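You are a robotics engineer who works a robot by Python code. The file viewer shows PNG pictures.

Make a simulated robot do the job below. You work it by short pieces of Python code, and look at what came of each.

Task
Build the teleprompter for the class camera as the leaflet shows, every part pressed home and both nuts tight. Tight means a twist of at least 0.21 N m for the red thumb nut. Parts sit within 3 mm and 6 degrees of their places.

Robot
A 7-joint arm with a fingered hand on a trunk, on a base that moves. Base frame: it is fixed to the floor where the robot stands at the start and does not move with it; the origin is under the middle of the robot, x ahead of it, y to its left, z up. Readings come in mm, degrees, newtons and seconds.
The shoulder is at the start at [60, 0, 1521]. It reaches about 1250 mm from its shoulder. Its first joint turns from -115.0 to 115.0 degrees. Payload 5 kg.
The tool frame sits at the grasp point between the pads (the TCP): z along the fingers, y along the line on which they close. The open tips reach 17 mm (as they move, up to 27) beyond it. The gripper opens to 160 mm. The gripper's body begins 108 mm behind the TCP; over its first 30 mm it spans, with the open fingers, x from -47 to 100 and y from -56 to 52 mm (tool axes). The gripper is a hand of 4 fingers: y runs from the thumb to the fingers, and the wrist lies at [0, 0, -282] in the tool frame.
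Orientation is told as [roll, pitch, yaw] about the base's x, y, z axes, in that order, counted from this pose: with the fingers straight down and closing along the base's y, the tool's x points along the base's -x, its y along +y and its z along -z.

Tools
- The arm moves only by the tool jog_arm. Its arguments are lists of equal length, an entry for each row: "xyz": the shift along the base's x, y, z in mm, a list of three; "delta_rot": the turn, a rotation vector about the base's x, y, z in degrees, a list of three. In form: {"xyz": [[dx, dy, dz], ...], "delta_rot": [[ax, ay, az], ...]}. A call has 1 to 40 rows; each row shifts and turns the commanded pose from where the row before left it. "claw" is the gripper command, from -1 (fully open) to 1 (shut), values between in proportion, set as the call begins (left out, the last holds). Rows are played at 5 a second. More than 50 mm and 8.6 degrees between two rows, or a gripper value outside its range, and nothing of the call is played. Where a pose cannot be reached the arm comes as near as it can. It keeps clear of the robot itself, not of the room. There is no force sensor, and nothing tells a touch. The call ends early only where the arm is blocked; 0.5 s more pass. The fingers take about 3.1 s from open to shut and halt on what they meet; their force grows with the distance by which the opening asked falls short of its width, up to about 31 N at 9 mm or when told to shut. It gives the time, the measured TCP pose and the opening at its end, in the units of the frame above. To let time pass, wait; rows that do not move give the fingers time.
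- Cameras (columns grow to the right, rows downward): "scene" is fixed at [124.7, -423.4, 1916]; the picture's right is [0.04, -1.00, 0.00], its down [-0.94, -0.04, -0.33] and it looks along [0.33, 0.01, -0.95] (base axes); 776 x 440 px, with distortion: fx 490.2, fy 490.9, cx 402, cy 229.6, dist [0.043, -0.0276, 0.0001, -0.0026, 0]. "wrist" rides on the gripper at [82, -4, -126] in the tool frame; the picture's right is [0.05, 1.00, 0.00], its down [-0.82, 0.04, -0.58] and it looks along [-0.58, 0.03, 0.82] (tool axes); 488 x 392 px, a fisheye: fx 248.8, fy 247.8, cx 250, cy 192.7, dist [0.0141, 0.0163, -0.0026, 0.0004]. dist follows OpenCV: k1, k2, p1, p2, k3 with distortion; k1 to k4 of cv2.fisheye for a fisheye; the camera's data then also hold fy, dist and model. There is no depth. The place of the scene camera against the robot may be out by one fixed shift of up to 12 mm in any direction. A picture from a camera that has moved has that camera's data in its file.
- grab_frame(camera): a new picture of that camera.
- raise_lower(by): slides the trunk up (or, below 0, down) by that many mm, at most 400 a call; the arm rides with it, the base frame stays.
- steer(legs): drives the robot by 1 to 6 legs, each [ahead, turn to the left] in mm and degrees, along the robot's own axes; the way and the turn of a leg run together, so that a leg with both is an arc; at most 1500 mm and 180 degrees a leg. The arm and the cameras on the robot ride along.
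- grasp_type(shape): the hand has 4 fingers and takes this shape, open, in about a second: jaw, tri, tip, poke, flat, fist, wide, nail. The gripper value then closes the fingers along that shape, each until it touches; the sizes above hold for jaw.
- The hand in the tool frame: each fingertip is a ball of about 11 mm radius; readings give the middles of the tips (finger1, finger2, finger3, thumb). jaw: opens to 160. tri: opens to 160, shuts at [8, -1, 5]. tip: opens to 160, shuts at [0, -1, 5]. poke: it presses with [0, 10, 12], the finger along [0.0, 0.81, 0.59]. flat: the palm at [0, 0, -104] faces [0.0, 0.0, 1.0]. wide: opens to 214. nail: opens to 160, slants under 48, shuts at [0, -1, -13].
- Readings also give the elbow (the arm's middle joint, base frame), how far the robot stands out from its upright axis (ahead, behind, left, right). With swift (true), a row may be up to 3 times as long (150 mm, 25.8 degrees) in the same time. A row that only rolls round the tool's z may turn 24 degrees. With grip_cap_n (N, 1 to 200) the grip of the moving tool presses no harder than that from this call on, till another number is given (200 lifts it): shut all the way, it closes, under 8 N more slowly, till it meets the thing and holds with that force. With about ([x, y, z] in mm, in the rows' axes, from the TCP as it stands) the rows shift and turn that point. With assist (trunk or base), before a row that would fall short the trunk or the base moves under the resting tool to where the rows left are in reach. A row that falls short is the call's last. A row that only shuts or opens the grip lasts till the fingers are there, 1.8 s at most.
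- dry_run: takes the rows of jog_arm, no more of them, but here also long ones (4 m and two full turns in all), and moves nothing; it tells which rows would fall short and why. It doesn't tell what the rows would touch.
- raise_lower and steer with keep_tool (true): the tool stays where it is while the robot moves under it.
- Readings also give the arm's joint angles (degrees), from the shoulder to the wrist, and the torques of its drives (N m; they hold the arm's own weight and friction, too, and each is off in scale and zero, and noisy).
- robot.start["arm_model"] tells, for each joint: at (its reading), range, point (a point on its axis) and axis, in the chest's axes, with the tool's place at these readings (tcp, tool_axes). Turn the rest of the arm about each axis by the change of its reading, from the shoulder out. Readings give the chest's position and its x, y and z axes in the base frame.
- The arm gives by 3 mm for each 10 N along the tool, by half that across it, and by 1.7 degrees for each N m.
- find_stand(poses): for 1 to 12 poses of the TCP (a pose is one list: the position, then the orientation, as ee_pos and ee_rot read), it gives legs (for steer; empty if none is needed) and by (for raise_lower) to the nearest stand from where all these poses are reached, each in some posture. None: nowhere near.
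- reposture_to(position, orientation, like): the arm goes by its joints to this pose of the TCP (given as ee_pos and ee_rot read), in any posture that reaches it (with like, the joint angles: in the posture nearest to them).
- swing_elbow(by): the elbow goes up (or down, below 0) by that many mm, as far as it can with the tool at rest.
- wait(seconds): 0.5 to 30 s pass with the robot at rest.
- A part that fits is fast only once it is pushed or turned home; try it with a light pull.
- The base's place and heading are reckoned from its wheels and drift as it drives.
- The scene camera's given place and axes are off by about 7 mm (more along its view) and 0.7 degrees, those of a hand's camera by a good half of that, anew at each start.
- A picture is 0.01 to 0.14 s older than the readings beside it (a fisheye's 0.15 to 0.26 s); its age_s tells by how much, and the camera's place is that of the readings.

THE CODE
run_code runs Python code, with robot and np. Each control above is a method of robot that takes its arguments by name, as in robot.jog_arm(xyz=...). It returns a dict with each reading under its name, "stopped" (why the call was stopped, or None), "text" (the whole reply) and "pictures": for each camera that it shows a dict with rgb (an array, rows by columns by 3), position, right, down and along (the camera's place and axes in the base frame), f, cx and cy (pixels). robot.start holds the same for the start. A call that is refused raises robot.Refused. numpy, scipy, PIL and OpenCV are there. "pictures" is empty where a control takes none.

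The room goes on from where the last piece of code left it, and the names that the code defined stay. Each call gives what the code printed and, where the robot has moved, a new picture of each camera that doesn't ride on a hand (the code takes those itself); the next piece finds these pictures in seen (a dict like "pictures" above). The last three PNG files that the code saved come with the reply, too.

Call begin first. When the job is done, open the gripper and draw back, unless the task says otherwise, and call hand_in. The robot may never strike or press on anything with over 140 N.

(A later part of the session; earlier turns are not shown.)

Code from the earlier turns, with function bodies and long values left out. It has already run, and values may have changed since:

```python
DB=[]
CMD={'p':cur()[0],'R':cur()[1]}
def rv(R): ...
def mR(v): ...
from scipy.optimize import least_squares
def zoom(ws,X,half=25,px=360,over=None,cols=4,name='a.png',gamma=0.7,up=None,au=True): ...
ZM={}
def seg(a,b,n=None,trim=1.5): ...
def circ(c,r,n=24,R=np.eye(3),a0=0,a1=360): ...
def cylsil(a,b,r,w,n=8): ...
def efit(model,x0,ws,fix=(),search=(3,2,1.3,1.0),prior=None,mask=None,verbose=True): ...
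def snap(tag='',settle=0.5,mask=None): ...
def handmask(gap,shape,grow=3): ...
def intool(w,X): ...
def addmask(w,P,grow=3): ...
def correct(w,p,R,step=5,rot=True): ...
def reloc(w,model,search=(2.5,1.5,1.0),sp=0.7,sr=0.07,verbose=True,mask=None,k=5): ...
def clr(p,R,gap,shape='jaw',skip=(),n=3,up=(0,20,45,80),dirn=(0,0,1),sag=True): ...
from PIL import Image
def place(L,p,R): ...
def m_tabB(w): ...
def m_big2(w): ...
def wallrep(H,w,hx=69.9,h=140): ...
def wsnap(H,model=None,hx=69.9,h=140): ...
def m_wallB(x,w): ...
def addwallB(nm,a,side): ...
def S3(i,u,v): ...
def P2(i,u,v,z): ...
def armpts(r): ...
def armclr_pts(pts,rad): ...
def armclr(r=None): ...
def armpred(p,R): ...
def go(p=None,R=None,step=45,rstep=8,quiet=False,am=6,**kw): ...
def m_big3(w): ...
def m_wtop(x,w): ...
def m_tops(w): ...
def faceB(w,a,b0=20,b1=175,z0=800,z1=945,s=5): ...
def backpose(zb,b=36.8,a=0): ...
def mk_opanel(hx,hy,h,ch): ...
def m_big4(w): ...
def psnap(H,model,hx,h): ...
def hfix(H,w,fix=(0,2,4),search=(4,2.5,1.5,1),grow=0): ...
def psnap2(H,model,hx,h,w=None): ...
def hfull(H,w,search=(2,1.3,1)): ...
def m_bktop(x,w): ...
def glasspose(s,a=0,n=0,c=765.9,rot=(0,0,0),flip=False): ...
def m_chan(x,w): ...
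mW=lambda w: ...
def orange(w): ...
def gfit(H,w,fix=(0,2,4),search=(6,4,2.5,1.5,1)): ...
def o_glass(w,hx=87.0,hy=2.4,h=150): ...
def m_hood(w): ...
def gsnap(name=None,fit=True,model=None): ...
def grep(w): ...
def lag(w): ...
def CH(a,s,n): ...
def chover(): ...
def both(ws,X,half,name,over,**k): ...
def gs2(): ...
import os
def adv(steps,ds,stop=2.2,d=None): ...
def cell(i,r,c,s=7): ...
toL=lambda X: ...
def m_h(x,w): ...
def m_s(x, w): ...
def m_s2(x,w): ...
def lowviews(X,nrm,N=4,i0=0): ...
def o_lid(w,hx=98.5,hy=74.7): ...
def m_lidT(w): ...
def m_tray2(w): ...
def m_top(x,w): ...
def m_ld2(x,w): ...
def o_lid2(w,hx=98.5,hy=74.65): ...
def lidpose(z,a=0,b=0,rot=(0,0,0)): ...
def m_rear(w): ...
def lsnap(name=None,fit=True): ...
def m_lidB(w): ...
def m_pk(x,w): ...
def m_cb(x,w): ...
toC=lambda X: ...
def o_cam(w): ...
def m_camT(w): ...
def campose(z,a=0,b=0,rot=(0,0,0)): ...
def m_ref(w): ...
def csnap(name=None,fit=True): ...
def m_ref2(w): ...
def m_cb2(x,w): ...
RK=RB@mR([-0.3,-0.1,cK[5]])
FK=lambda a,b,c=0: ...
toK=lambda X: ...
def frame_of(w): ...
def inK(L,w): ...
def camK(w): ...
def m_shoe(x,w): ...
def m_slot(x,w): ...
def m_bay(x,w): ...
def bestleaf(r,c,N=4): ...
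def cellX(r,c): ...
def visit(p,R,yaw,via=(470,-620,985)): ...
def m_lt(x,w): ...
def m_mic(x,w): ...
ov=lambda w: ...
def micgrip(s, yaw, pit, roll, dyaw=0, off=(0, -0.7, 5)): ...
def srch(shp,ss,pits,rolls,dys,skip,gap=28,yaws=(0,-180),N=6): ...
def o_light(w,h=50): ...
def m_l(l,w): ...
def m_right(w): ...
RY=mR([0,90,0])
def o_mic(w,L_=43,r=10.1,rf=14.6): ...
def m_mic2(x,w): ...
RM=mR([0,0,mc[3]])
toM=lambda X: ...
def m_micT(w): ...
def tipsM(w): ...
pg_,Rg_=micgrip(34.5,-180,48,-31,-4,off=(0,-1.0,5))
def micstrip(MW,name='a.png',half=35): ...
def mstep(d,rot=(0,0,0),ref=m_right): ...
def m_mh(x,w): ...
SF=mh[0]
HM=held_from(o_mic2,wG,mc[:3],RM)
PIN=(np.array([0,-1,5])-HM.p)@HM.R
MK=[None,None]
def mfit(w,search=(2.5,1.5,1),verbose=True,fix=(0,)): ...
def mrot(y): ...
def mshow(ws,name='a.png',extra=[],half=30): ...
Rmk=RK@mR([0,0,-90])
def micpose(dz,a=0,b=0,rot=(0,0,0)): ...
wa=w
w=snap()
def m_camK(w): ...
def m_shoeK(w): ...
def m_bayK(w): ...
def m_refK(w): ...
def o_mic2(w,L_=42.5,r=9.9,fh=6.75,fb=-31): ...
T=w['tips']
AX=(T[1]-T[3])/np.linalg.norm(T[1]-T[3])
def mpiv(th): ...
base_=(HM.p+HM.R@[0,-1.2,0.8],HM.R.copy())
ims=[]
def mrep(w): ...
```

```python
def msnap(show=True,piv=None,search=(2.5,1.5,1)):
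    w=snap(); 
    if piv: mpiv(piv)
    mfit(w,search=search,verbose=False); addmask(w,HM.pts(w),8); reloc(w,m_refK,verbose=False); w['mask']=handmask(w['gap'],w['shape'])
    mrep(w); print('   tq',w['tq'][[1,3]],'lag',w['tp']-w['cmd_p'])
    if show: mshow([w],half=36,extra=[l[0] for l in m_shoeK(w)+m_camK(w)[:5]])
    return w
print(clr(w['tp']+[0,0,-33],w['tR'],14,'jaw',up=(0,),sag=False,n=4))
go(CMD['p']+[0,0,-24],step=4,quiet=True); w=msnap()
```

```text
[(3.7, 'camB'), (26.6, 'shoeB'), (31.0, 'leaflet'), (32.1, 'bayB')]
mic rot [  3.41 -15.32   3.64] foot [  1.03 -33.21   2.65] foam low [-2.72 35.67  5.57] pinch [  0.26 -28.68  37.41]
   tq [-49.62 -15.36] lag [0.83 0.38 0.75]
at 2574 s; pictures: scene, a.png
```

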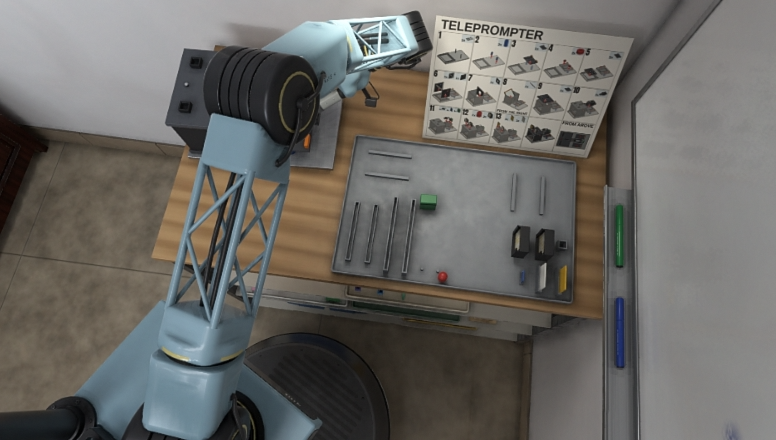

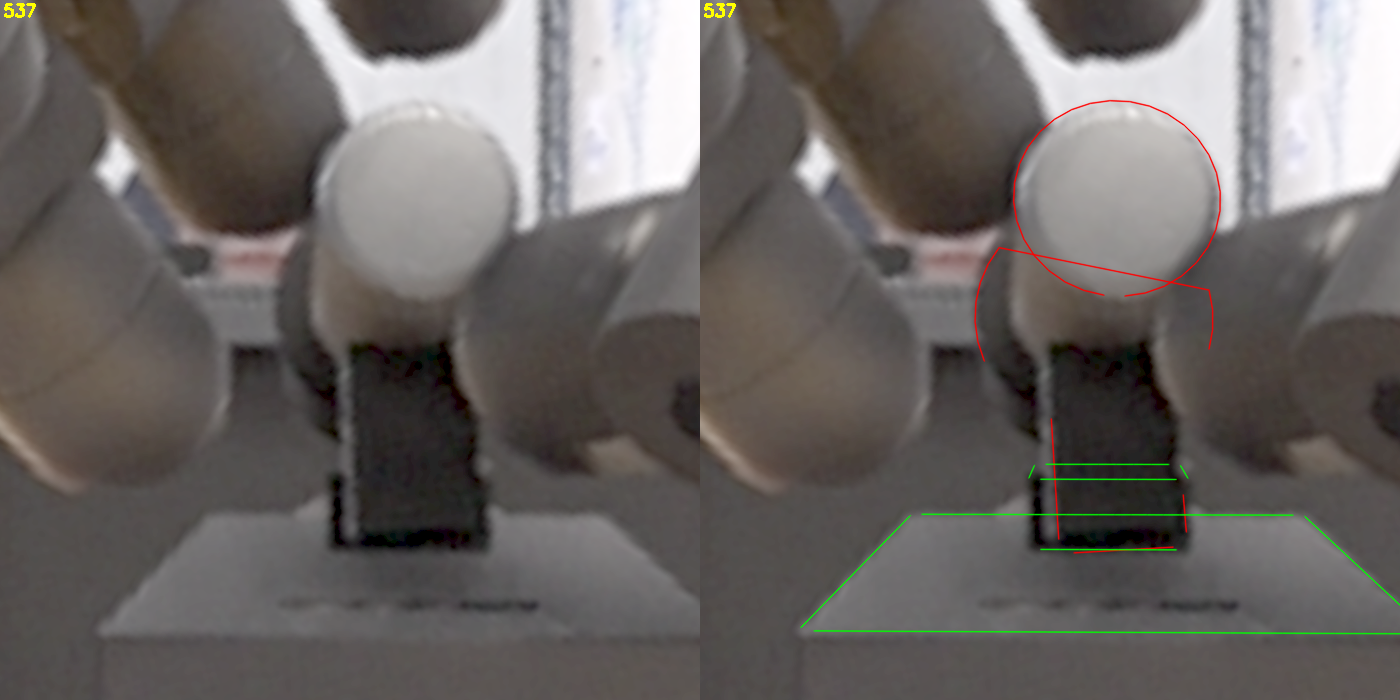

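```python
go(CMD['p']+[0,0,-4],step=2,quiet=True); w=msnap(piv=-5); wa=w
go(CMD['p']+[0,0,-4],step=2,quiet=True); w=msnap(piv=-8)
```

```text
mic rot [ 3.07 -8.89  2.7 ] foot [  1.37 -29.18   0.92] foam low [-1.63 39.1   9.56] pinch [  0.64 -28.45  33.95]
   tq [-49.03 -14.21] lag [1.23 0.43 0.66]
mic rot [ 1.91  1.15 -0.02] foot [  1.79 -23.82   0.42] foam low [ 1.24 42.24 17.78] pinch [  0.81 -28.58  29.94]
   tq [-48.74 -15.61] lag [0.92 0.31 0.53]
at 2576 s; pictures: scene, a.png
```

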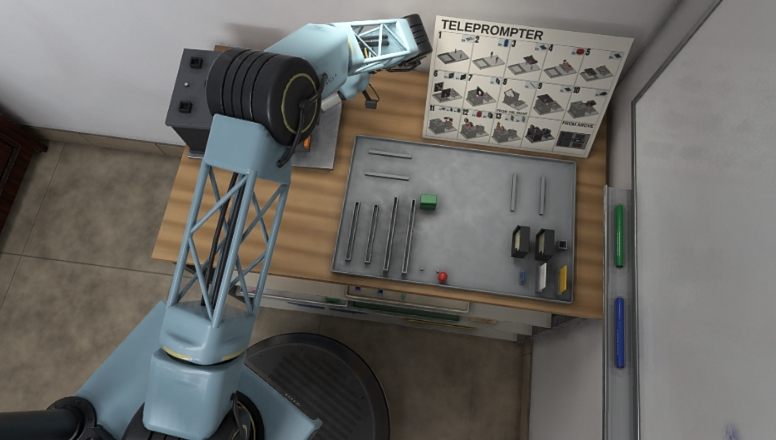

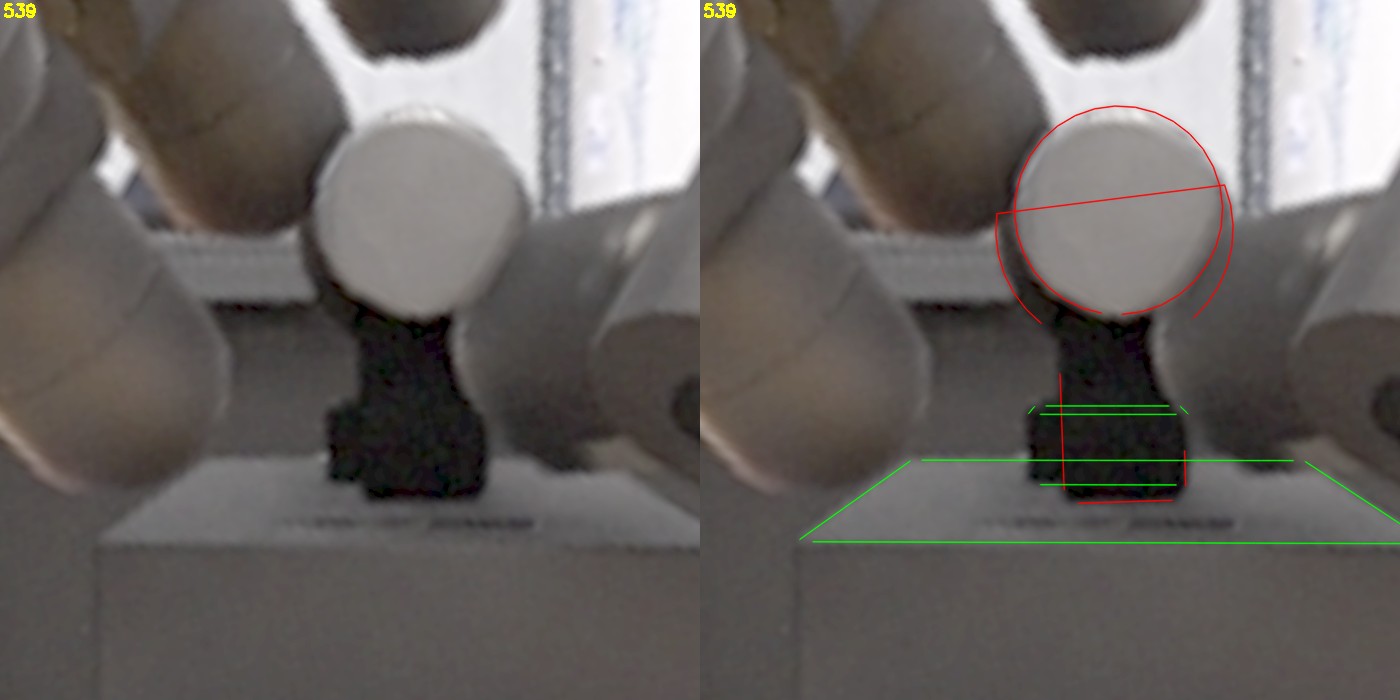

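```python
go(CMD['p']+[0,0,-0.6],step=1,quiet=True)
go(CMD['p']+[0,0,12],step=1.5,quiet=True); w=msnap(show=False)
correct(w,*HM.toolpose(*micpose(11.5,rot=(0,0.5,0))),step=2); w=msnap()
```

```text
mic rot [-0.26 -3.05  0.2 ] foot [  0.67 -26.79  11.24] foam low [ 0.56 40.41 25.04] pinch [  0.91 -29.32  42.37]
   tq [-48.83 -15.02] lag [ 0.92 -0.36  1.19]
mic rot [ 2.49 -4.71  2.95] foot [ 0.4  -4.09 10.92] foam low [-2.75 63.4  23.23] pinch [ 0.16 -5.72 42.62]
   tq [-47.69 -12.87] lag [ 2.03 -1.71  2.29]
at 2584 s; pictures: scene, a.png
```

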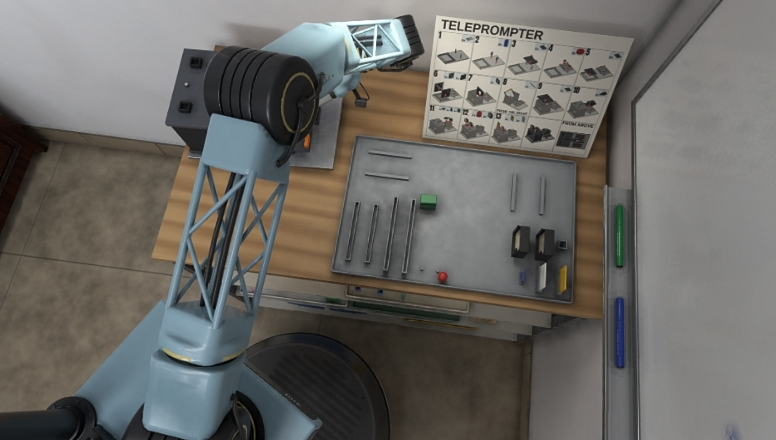

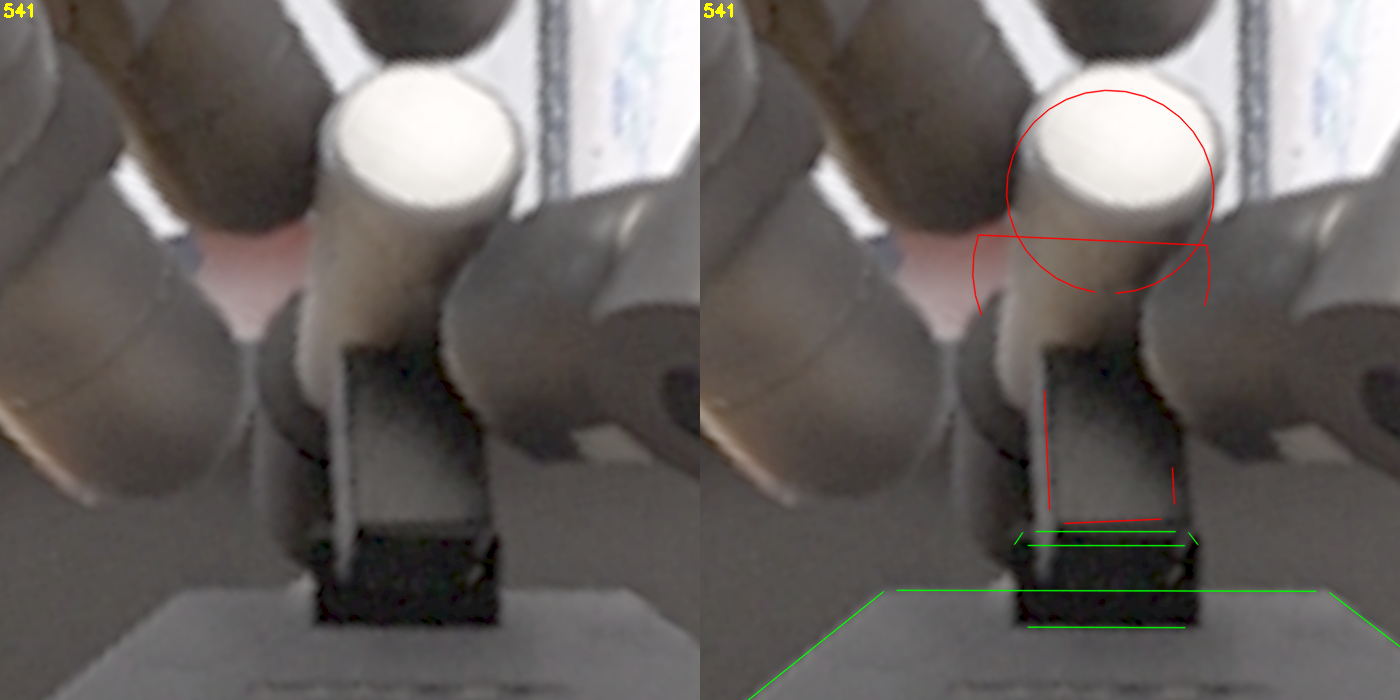

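```python
go(CMD['p']+RK@[0,-24,0],step=2,quiet=True)
HM.R=HM.R0.copy(); HM.p=base_[0]+HM.R@[0,-0.8,0]; mpiv(29); mrot([2,0,-5]); w=msnap(search=(4,2.5,1.5,1)); print(w['gap'],w['tips'].ravel())
```

```text
mic rot [ -0.15 -17.18   6.  ] foot [ -0.7  -33.24   5.38] foam low [-5.91 35.57  6.79] pinch [  1.24 -27.44  40.56]
   tq [-50.55 -14.53] lag [1.92 0.05 0.07]
12.1 [ 29.9  15.    5.7  -0.3  18.9   5.6 -29.8  16.2   6.2   0.6 -19.9   5. ]
at 2587 s; pictures: scene, a.png
```

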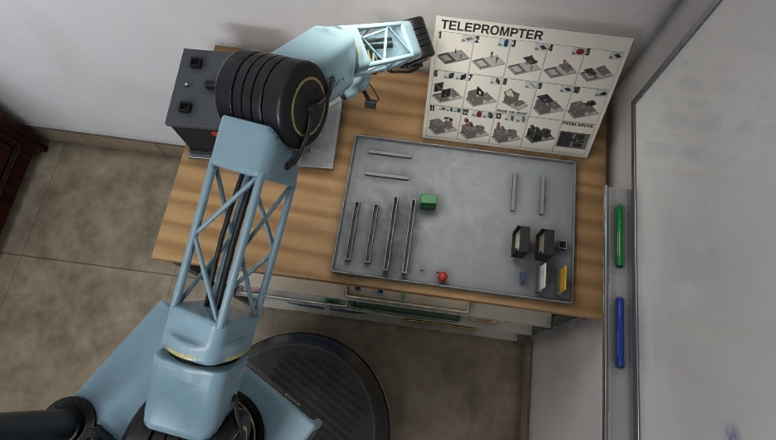

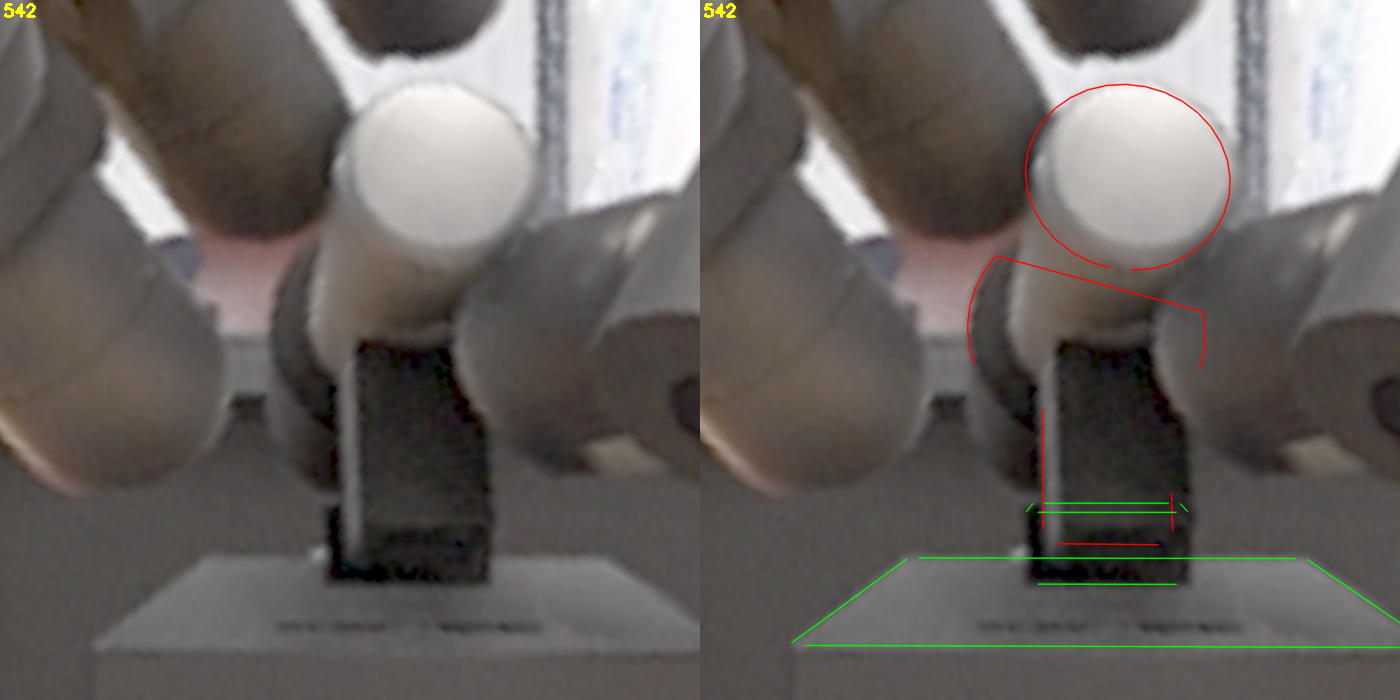

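```python
go(CMD['p']+RK@[-0.5,-2,-6],step=2,quiet=True); wa=snap()
go(CMD['p']+RK@[0,0,-4.5],step=2,quiet=True)
HM.R=HM.R0.copy(); HM.p=base_[0]+HM.R@[0,-0.8,0]; mpiv(8); mrot([2,0,0]); w=msnap(search=(4,2.5,1.5,1))
ims=[]
for v in (DB[539],w):
    zoom([v],v['tp']+v['tR']@[10,0,15],half=30,px=700,name='t1.png',up=[0,0,1],gamma=0.4); ims.append(np.array(Image.open('t1.png')))
os.remove('t1.png'); Image.fromarray(np.hstack(ims)).save('b.png')
```

```text
mic rot [-0.07  0.4  -7.25] foot [  1.83 -27.07   0.56] foam low [ 7.95 38.83 17.3 ] pinch [ -0.92 -31.26  30.39]
   tq [-48.31 -12.38] lag [ 1.31 -1.2   1.37]
at 2590 s; pictures: scene, a.png, b.png
```

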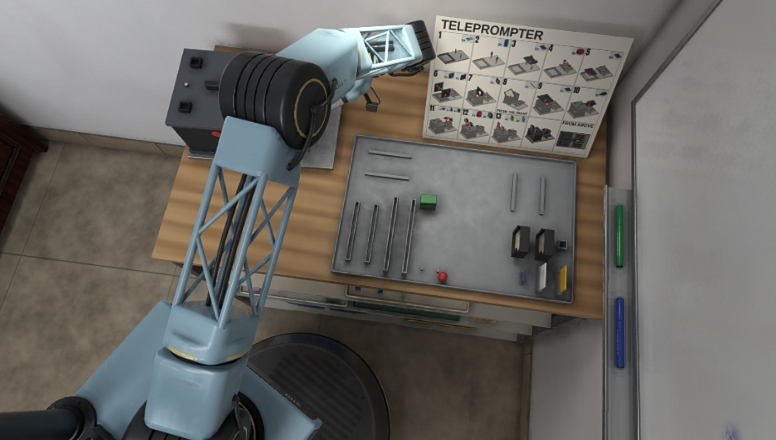

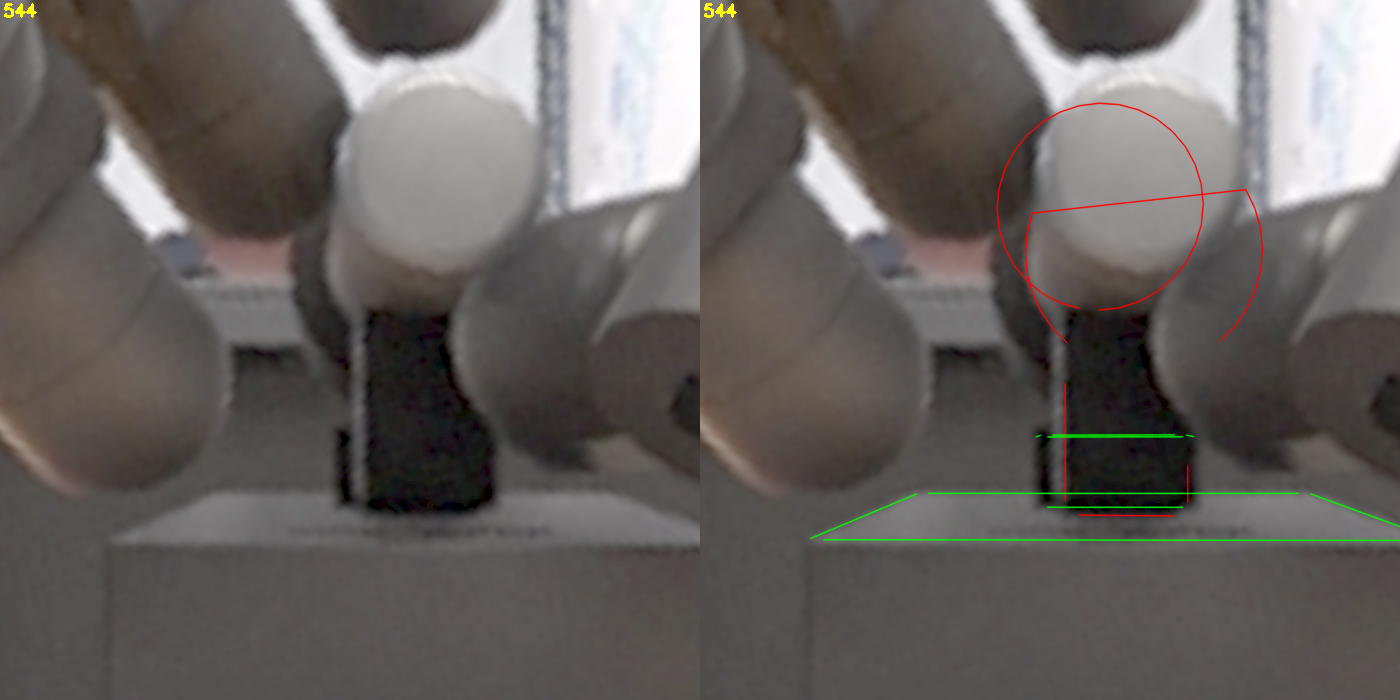

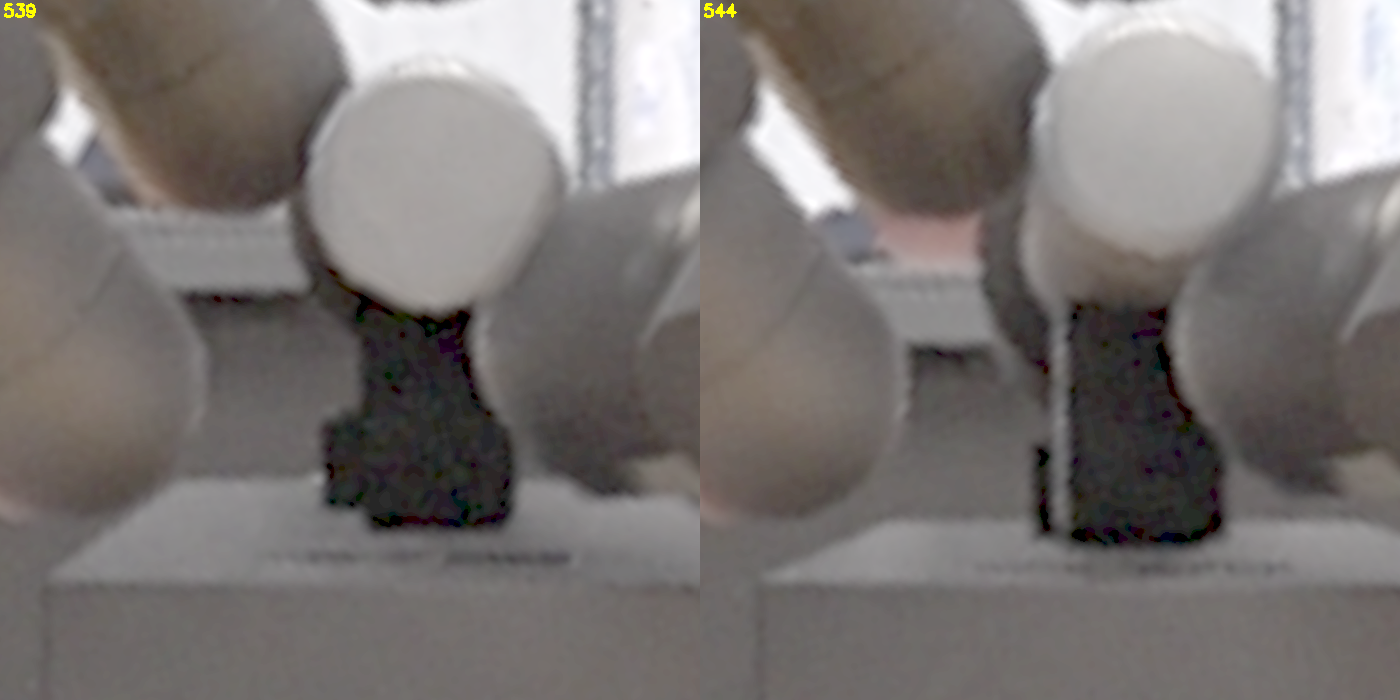

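```python
def o_mic2(w,L_=42.5,r=9.9,fh=6.75,fb=-31):
    out=[circ([L_-0.8,0,0],r,32,RY),circ([0,0,0],14.6,36,RY)]
    P,T=out[1]; c=w['position']; t=(L_-c[0])/(P[:,0]-c[0]); Q=c+(P-c)*t[:,None]; k=(np.hypot(Q[:,1],Q[:,2])>r+1.2)&((P[:,1]<-9)|((P[:,1]>9)&(P[:,2]>3)))&(P[:,2]>-8)
    out[1]=(P[MK[0]],T[MK[0]]) if MK[0] is not None else (P,T); MK[1]=k
    out+=[seg([SF+fh,-fh,fb],[SF+fh,fh,fb],10),seg([SF+fh,-fh,fb],[SF+fh,-fh,-10],14),seg([SF+fh,fh,fb],[SF+fh,fh,-24],5)]
    return out
HM.model=o_mic2
def mset(rot,off):
    HM.R=w['tR'].T@Rmk@mR(rot); HM.p=np.array([0,-1,5])-HM.R@PIN+HM.R@np.array(off,float)
ims=[]
for rot,off in(([0,-7,3],[0,0,3]),([0,-7,3],[4,0,3]),([0,-4,3],[4,0,3.5])):
    mset(rot,off); MK[0]=None
    zoom([w],w['tp']+w['tR']@[10,0,15],half=32,px=600,name='t1.png',up=[0,0,1],gamma=0.5,over=HM.over(w)); ims.append(np.array(Image.open('t1.png')))
os.remove('t1.png'); Image.fromarray(np.hstack(ims)).save('a.png'); print(w['gap'],w['tips'].ravel(),rv(w['tR']@Rg_.T@RM@Rmk.T)@Rmk)
```

```text
12.1 [ 29.9  15.    5.7  -0.1  19.1   5.8 -29.8  16.2   6.2   0.6 -19.9   5. ] [ 0.23 12.16 -4.75]
at 2590 s; pictures: a.png
```

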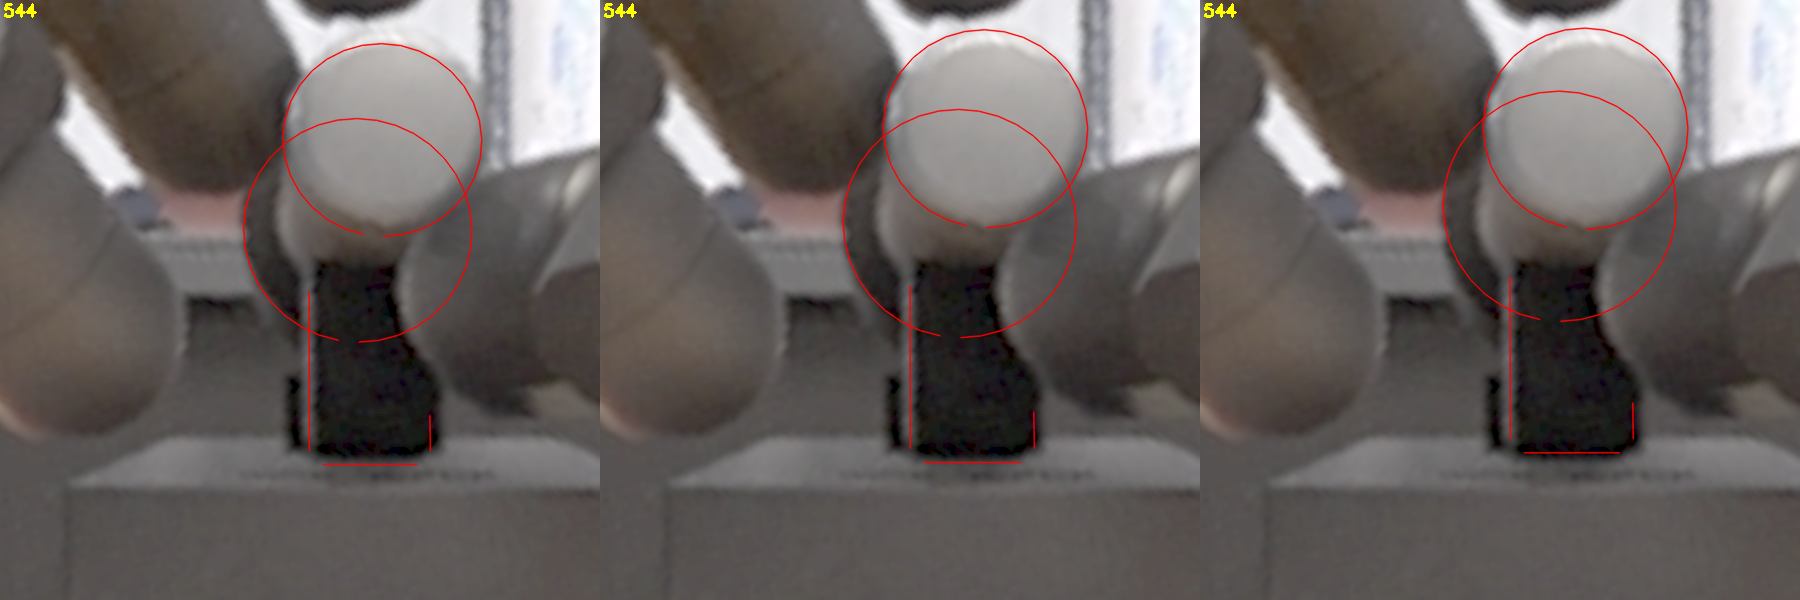

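```python
mset([1,-6,3],[2,0.6,3.2]); mfit(w,search=(1.5,1)); mrep(w)
PIN=(np.array([0,-1,5])-HM.p)@HM.R; print('PIN',PIN)
Rpl=Rmk@RM.T@Rg_; Pw=w['tp']+w['tR']@[0,-1,5]; Rw0=HM.world(w)[1]
correct(w,Pw+[0,0,-3]-Rpl@[0,-1,5],Rpl,step=1.5) if False else go(w['cmd_p']+(Pw+[0,0,-3]-Rpl@[0,-1,5])-w['tp'],(Rpl@w['tR'].T)@w['cmd_R'],step=1.5,rstep=2,quiet=True)
HM.R=Rpl.T@Rmk@mR([1,0,0]); HM.p=np.array([0,-1,5])-HM.R@PIN; w=msnap(); print(w['gap'],w['tips'].ravel())
```

```text
[ 0.    0.    0.52 -0.03 -2.05  1.29] mad 0.18 n 57 sd [0.09 0.06 0.3  0.31 0.27]
rot since grasp [  0.37 -20.3    9.25]
mic rot [ 0.95 -8.06  4.27] foot [  0.92 -33.07  -0.03] foam low [-2.97 35.01  9.4 ] pinch [  1.91 -32.76  32.78]
PIN [32.41 -0.52 -4.66]
mic rot [-0.42 -0.35  1.83] foot [  1.82 -28.27   0.92] foam low [ 0.39 38.21 17.03] pinch [  2.13 -30.12  27.38]
   tq [-49.92 -14.84] lag [ 2.26 -0.2   2.2 ]
12.0 [ 29.9  15.    5.7   0.1  18.8   6.5 -29.8  16.2   6.2   0.4 -19.1   5. ]
at 2593 s; pictures: scene, a.png
```

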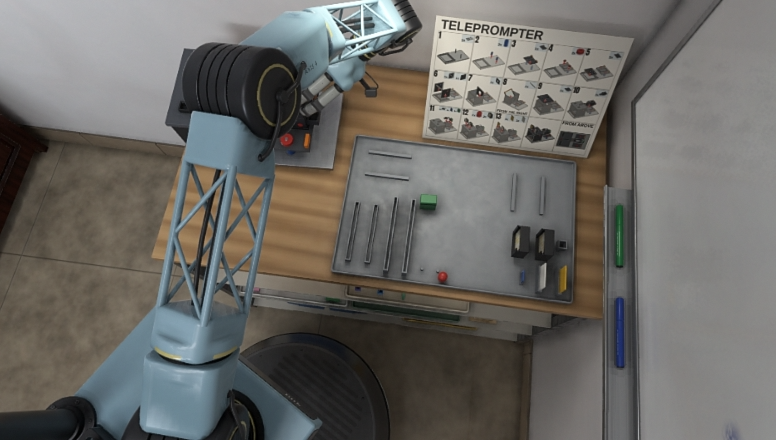

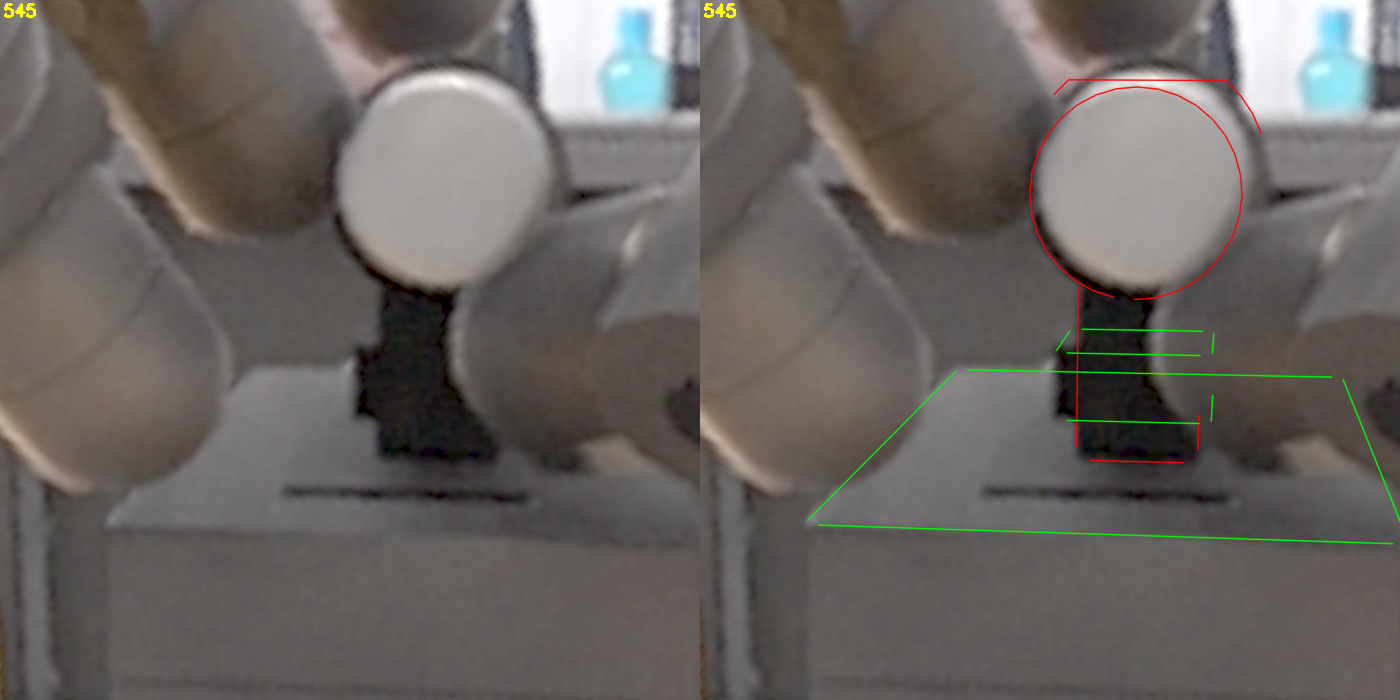

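```python
def o_mic3(c,L_=42.5,r=9.9,fh=6.75,fb=-31,re=0.8):
    return [circ([L_-re,0,0],r,32,RY),circ([0,0,0],14.6,10,RY,95,200),circ([0,0,0],14.6,4,RY,-70,-45),seg([SF+fh,-fh,fb],[SF+fh,fh,fb],10),seg([SF+fh,-fh,fb],[SF+fh,-fh,-24],6),seg([SF+fh,-fh,-20],[SF+fh,-fh,-13],6),seg([SF+fh,fh,fb],[SF+fh,fh,-28],3)]
def standpose(x,fb=-31):
    R=Rmk@mR(x[2:5]); low=min((RK.T@R@[sx*6.75,sy*6.75,0])[2] for sx in(1,-1) for sy in(1,-1))
    return FK(x[0],x[1],-low)-R@[SF,0,fb],R
def m_st(x,w): return place(o_mic3(None,fb=x[5]),*standpose(x,x[5]))
w['mask']=handmask(w['gap'],w['shape'],-4)
for b0 in(-11,-6):
    xs=efit(m_st,[2,b0,0,0,1.5,-31.5],[w],search=(2,1.5,1))
both([w],FK(0,-15,18),30,'z.png',[l[0] for l in m_st(xs,w)],up=[0,0,1]); Image.open('z.png').resize((700,1400)).save('z.png')
for f in('t1.png','t2.png'): os.remove(f)
p,R=standpose(xs,xs[5]); print('pinch in mic',(w['tp']+w['tR']@[0,-1,5]-p)@R)
```

```text
[  1.77  -8.33  -0.42  -1.67   0.47 -31.21] mad 0.16 n 50 sd [0.12 0.54 0.33 0.3  0.35 0.14]
[  1.66  -8.07  -0.77  -1.26   0.93 -31.15] mad 0.13 n 51 sd [0.11 0.52 0.28 0.31 0.3  0.14]
pinch in mic [35.03 -0.19 -5.2 ]
at 2593 s; pictures: z.png
```

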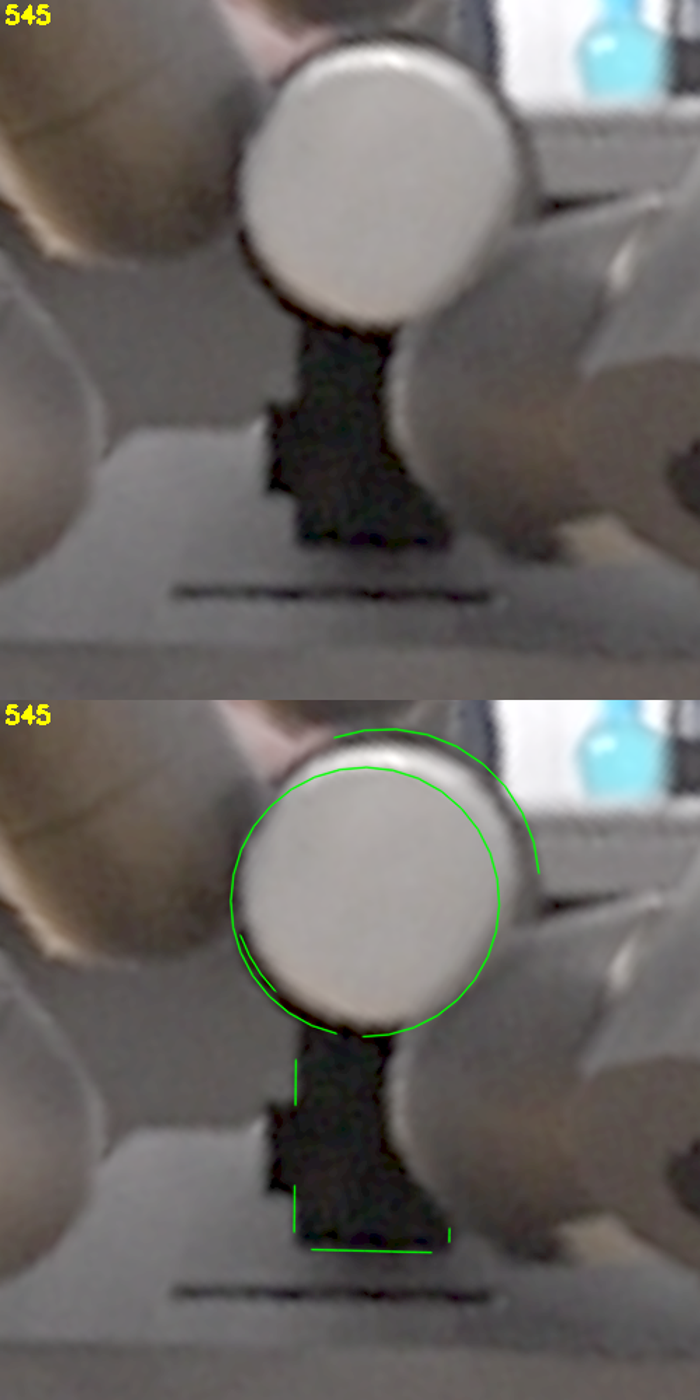

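```python
HM.p=intool(w,p); HM.R=w['tR'].T@R; PIN=(np.array([0,-1,5])-HM.p)@HM.R; HML=(HM.p.copy(),HM.R.copy()); wL=w
go(CMD['p']+[0,0,24],step=1.5,quiet=True); w=msnap(show=False); wa=w
go(CMD['p']+RK@[-1.7,26.2,0],step=1.5,quiet=True); w=msnap(show=False); mshow([wa,w],half=36,extra=[l[0] for l in m_shoeK(w)+m_camK(w)[:5]])
```

```text
mic rot [-2.92  0.11  2.75] foot [ -0.64 -23.81  24.22] foam low [-2.13 42.52 40.74] pinch [  1.57 -28.44  49.93]
   tq [-49.36 -16.22] lag [2.21 1.6  0.77]
mic rot [-2.18  1.74  2.11] foot [-2.77  4.02 24.94] foam low [-3.9  69.88 42.82] pinch [-1.15 -1.36 50.02]
   tq [-50.53 -16.01] lag [1.65 2.54 0.92]
at 2601 s; pictures: scene, a.png
```

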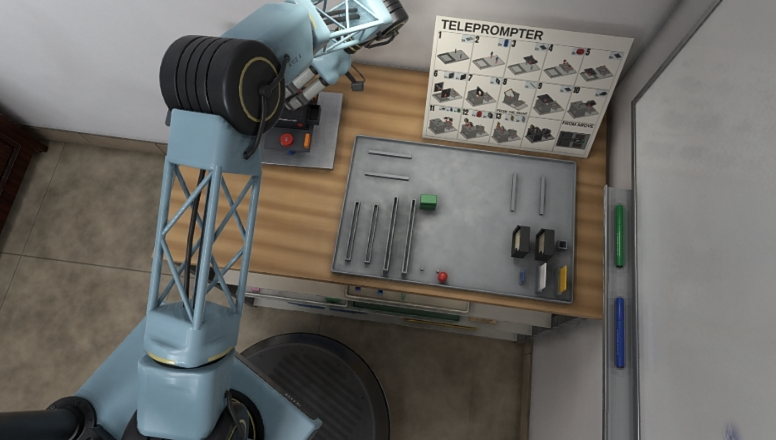

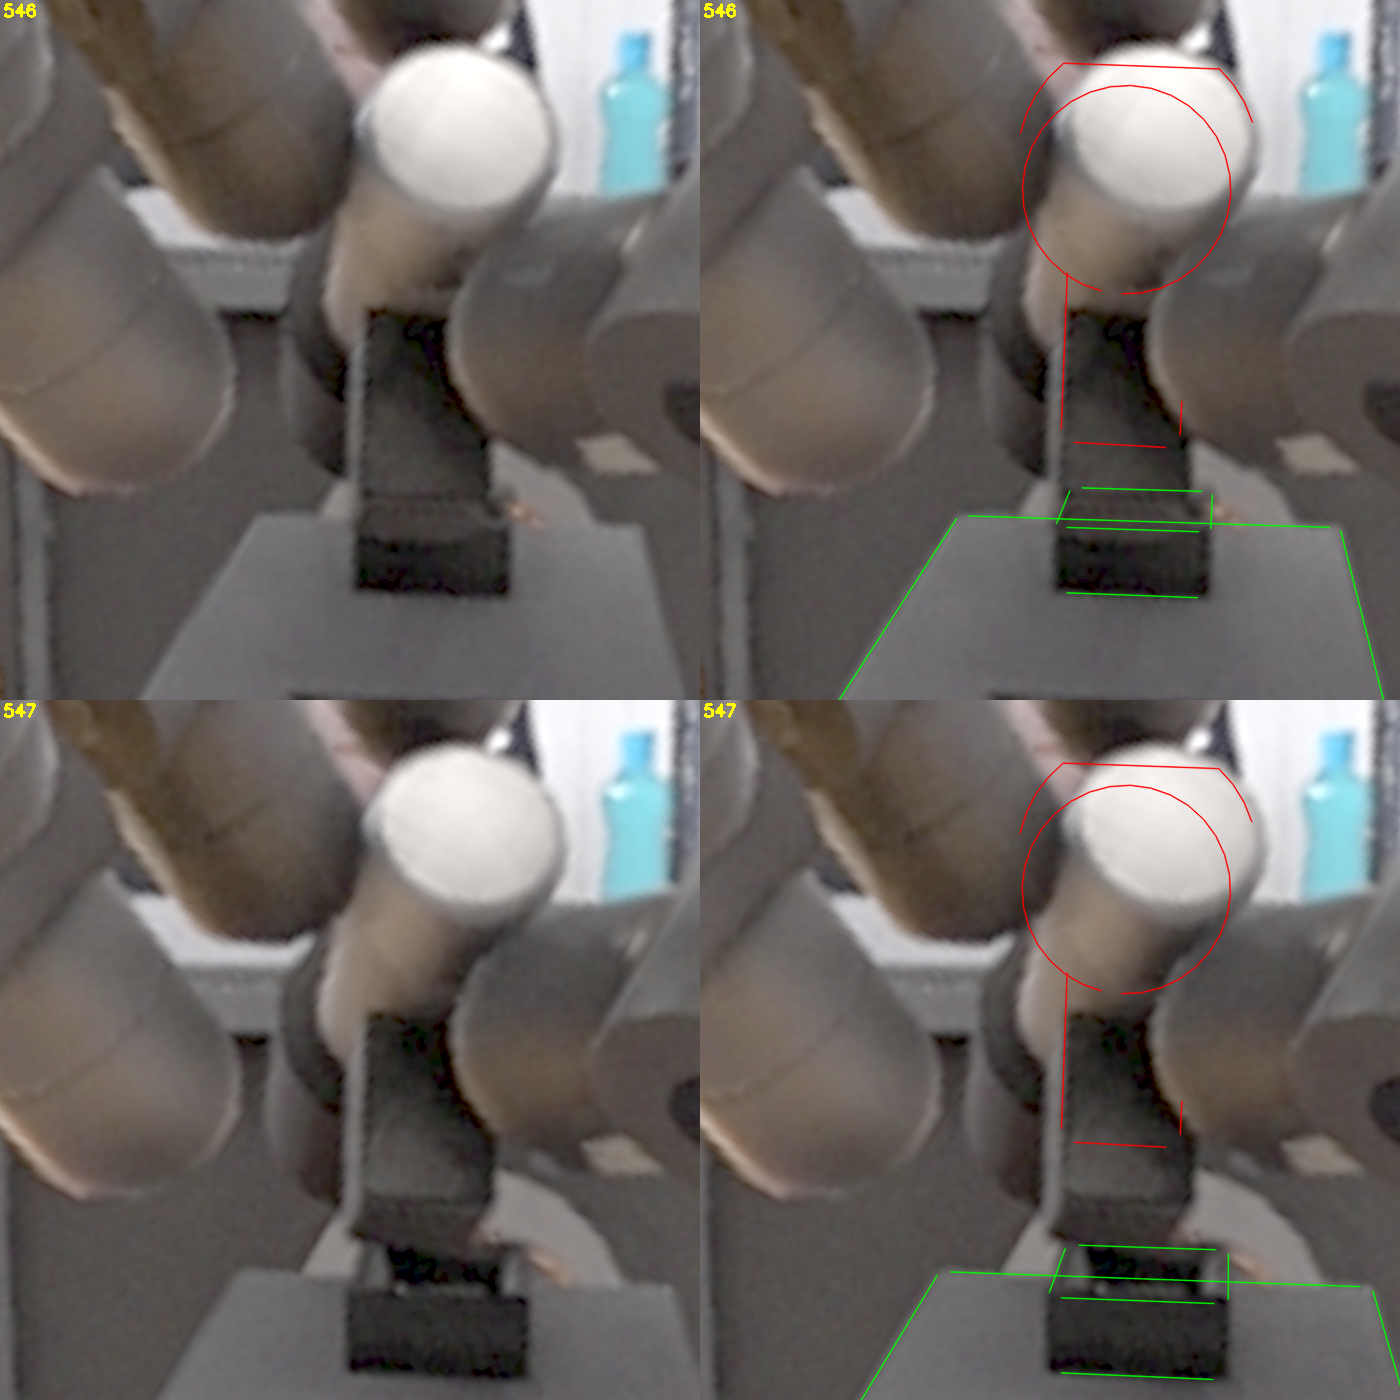

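```python
print(wL['tips'].ravel(),wa['tips'].ravel(),w['tips'].ravel(),sep='\n')
def o_mic4(w,L_=42.5,r=9.9,fh=6.75,fb=-31):
    return [circ([L_-0.8,0,0],r,32,RY),circ([0,0,0],14.6,8,RY,-150,-50),cylsil([3,0,0],[18,0,0],r,w,6)[MS[0]],cylsil([-33,0,0],[-8,0,0],14.6,w,8)[MS[0]],seg([SF+fh,-fh,fb],[SF+fh,fh,fb],8),seg([SF+fh,-fh,fb],[SF+fh,-fh,-10],10),seg([SF+fh,fh,fb],[SF+fh,fh,-24],4),seg([SF-fh,-fh,fb],[SF-fh,fh,fb],8),seg([SF+fh,-4,-9.3],[SF+fh,4,-9.3],5)]
MS=[0]; HM.model=o_mic4; ims=[]
for ph in(38,44,50):
    HM.p,HM.R=HML[0].copy(),HML[1].copy(); mpiv(ph); MK[0]=None
    zoom([w],w['tp']+w['tR']@[10,0,15],half=36,px=600,name='t1.png',up=[0,0,1],gamma=0.5,over=HM.over(w)); ims.append(np.array(Image.open('t1.png')))
os.remove('t1.png'); Image.fromarray(np.hstack(ims)).save('a.png')
```

```text
[ 29.9  15.    5.7   0.1  18.8   6.5 -29.8  16.2   6.2   0.4 -19.1   5. ]
[ 29.9  15.    5.7   0.7  17.8   7.5 -29.7  14.9   5.8   0.1 -18.7   3.7]
[ 29.9  15.    5.7   0.3  17.9   6.3 -29.7  14.9   5.8   0.1 -18.7   3.7]
at 2601 s; pictures: a.png
```

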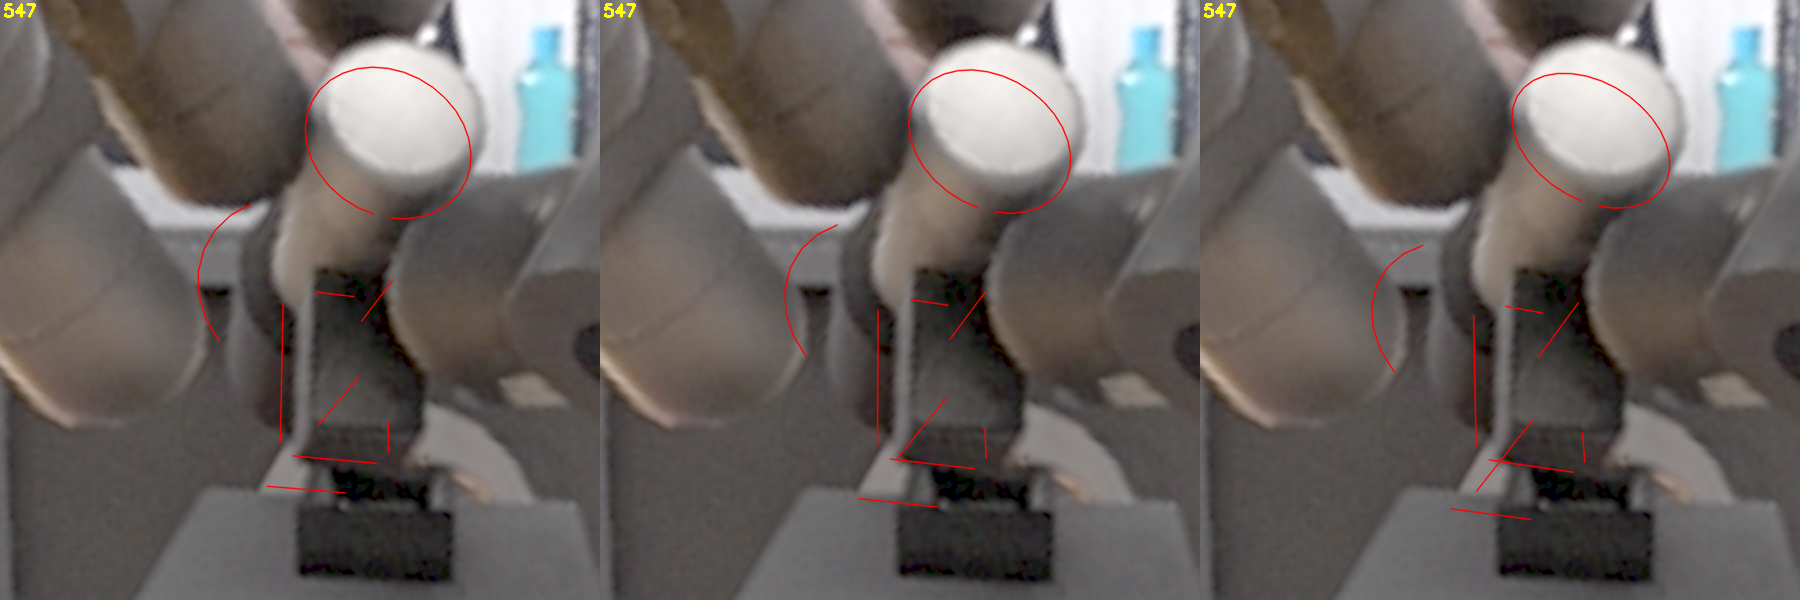

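```python
zoom([w],w['tp']+w['tR']@[10,0,15],half=36,px=600,name='t1.png',up=[0,0,1],gamma=0.5); os.remove('t1.png')
def ptfit(pts,name='t1.png',sp=1.5):
    _,x_,y_,z_,f_=ZM[name][0][0]; px=ZM[name][1]; P=np.array([p[0] for p in pts],float); U=np.array([p[1] for p in pts],float)
    def pose(x): R=HM.R@mR(x[3:]); return HM.p+HM.R@(PIN+x[:3])-R@PIN,R
    def f(x):
        p,R=pose(x); c=w['tp']+(P@R.T+p)@w['tR'].T-w['position']; q=np.stack([c@x_,c@y_],1)/(c@z_)[:,None]*f_+px/2
        return np.r_[(q-U).ravel()/3,x[0]/sp]
    o=least_squares(f,np.zeros(6)); HM.p,HM.R=pose(o.x); print(o.x,o.fun*3)
HM.p,HM.R=HML[0].copy(),HML[1].copy(); mpiv(36)
ptfit([([SF+6.75,-6.75,-31],(314,425)),([SF+6.75,6.75,-31],(423,428)),([SF-6.75,-6.75,-31],(300,458)),([SF-6.75,6.75,-31],(405,466)),([42.5,0,0],(404,108)),([SF+6.75,-6.75,-7.3],(318,268))])
MS[0]=1; mfit(w,search=(1.5,1)); PIN=(np.array([0,-1,5])-HM.p)@HM.R; print('PIN',PIN); mrep(w); mshow([w],half=36); print('tips in mic',(w['tips']-HM.p)@HM.R)
```

```text
[-2.82  3.25  5.44 -0.9  -4.83 -6.4 ] [  1.43  -0.43   1.13   3.52   1.78   4.65  -1.99   2.82  -1.86   1.27  -0.13 -12.62  -5.64]
[ 0.    0.43  0.73 -1.17 -4.05  0.58] mad 0.19 n 65 sd [0.09 0.1  0.31 0.45 0.27]
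rot since grasp [ -2.58 -41.38  13.39]
PIN [ 37.22  -3.36 -11.89]
mic rot [ -2.08 -41.33  13.17] foot [ -1.59 -13.22  18.54] foam low [-13.04  50.76  -0.6 ] pinch [-0.26 -1.34 49.42]
tips in mic [[ 37.67 -31.46 -30.89]
 [ 38.79 -20.21  -3.37]
 [ 40.11  -3.48  21.68]
 [ 35.83  12.25 -20.22]]
at 2601 s; pictures: a.png
```

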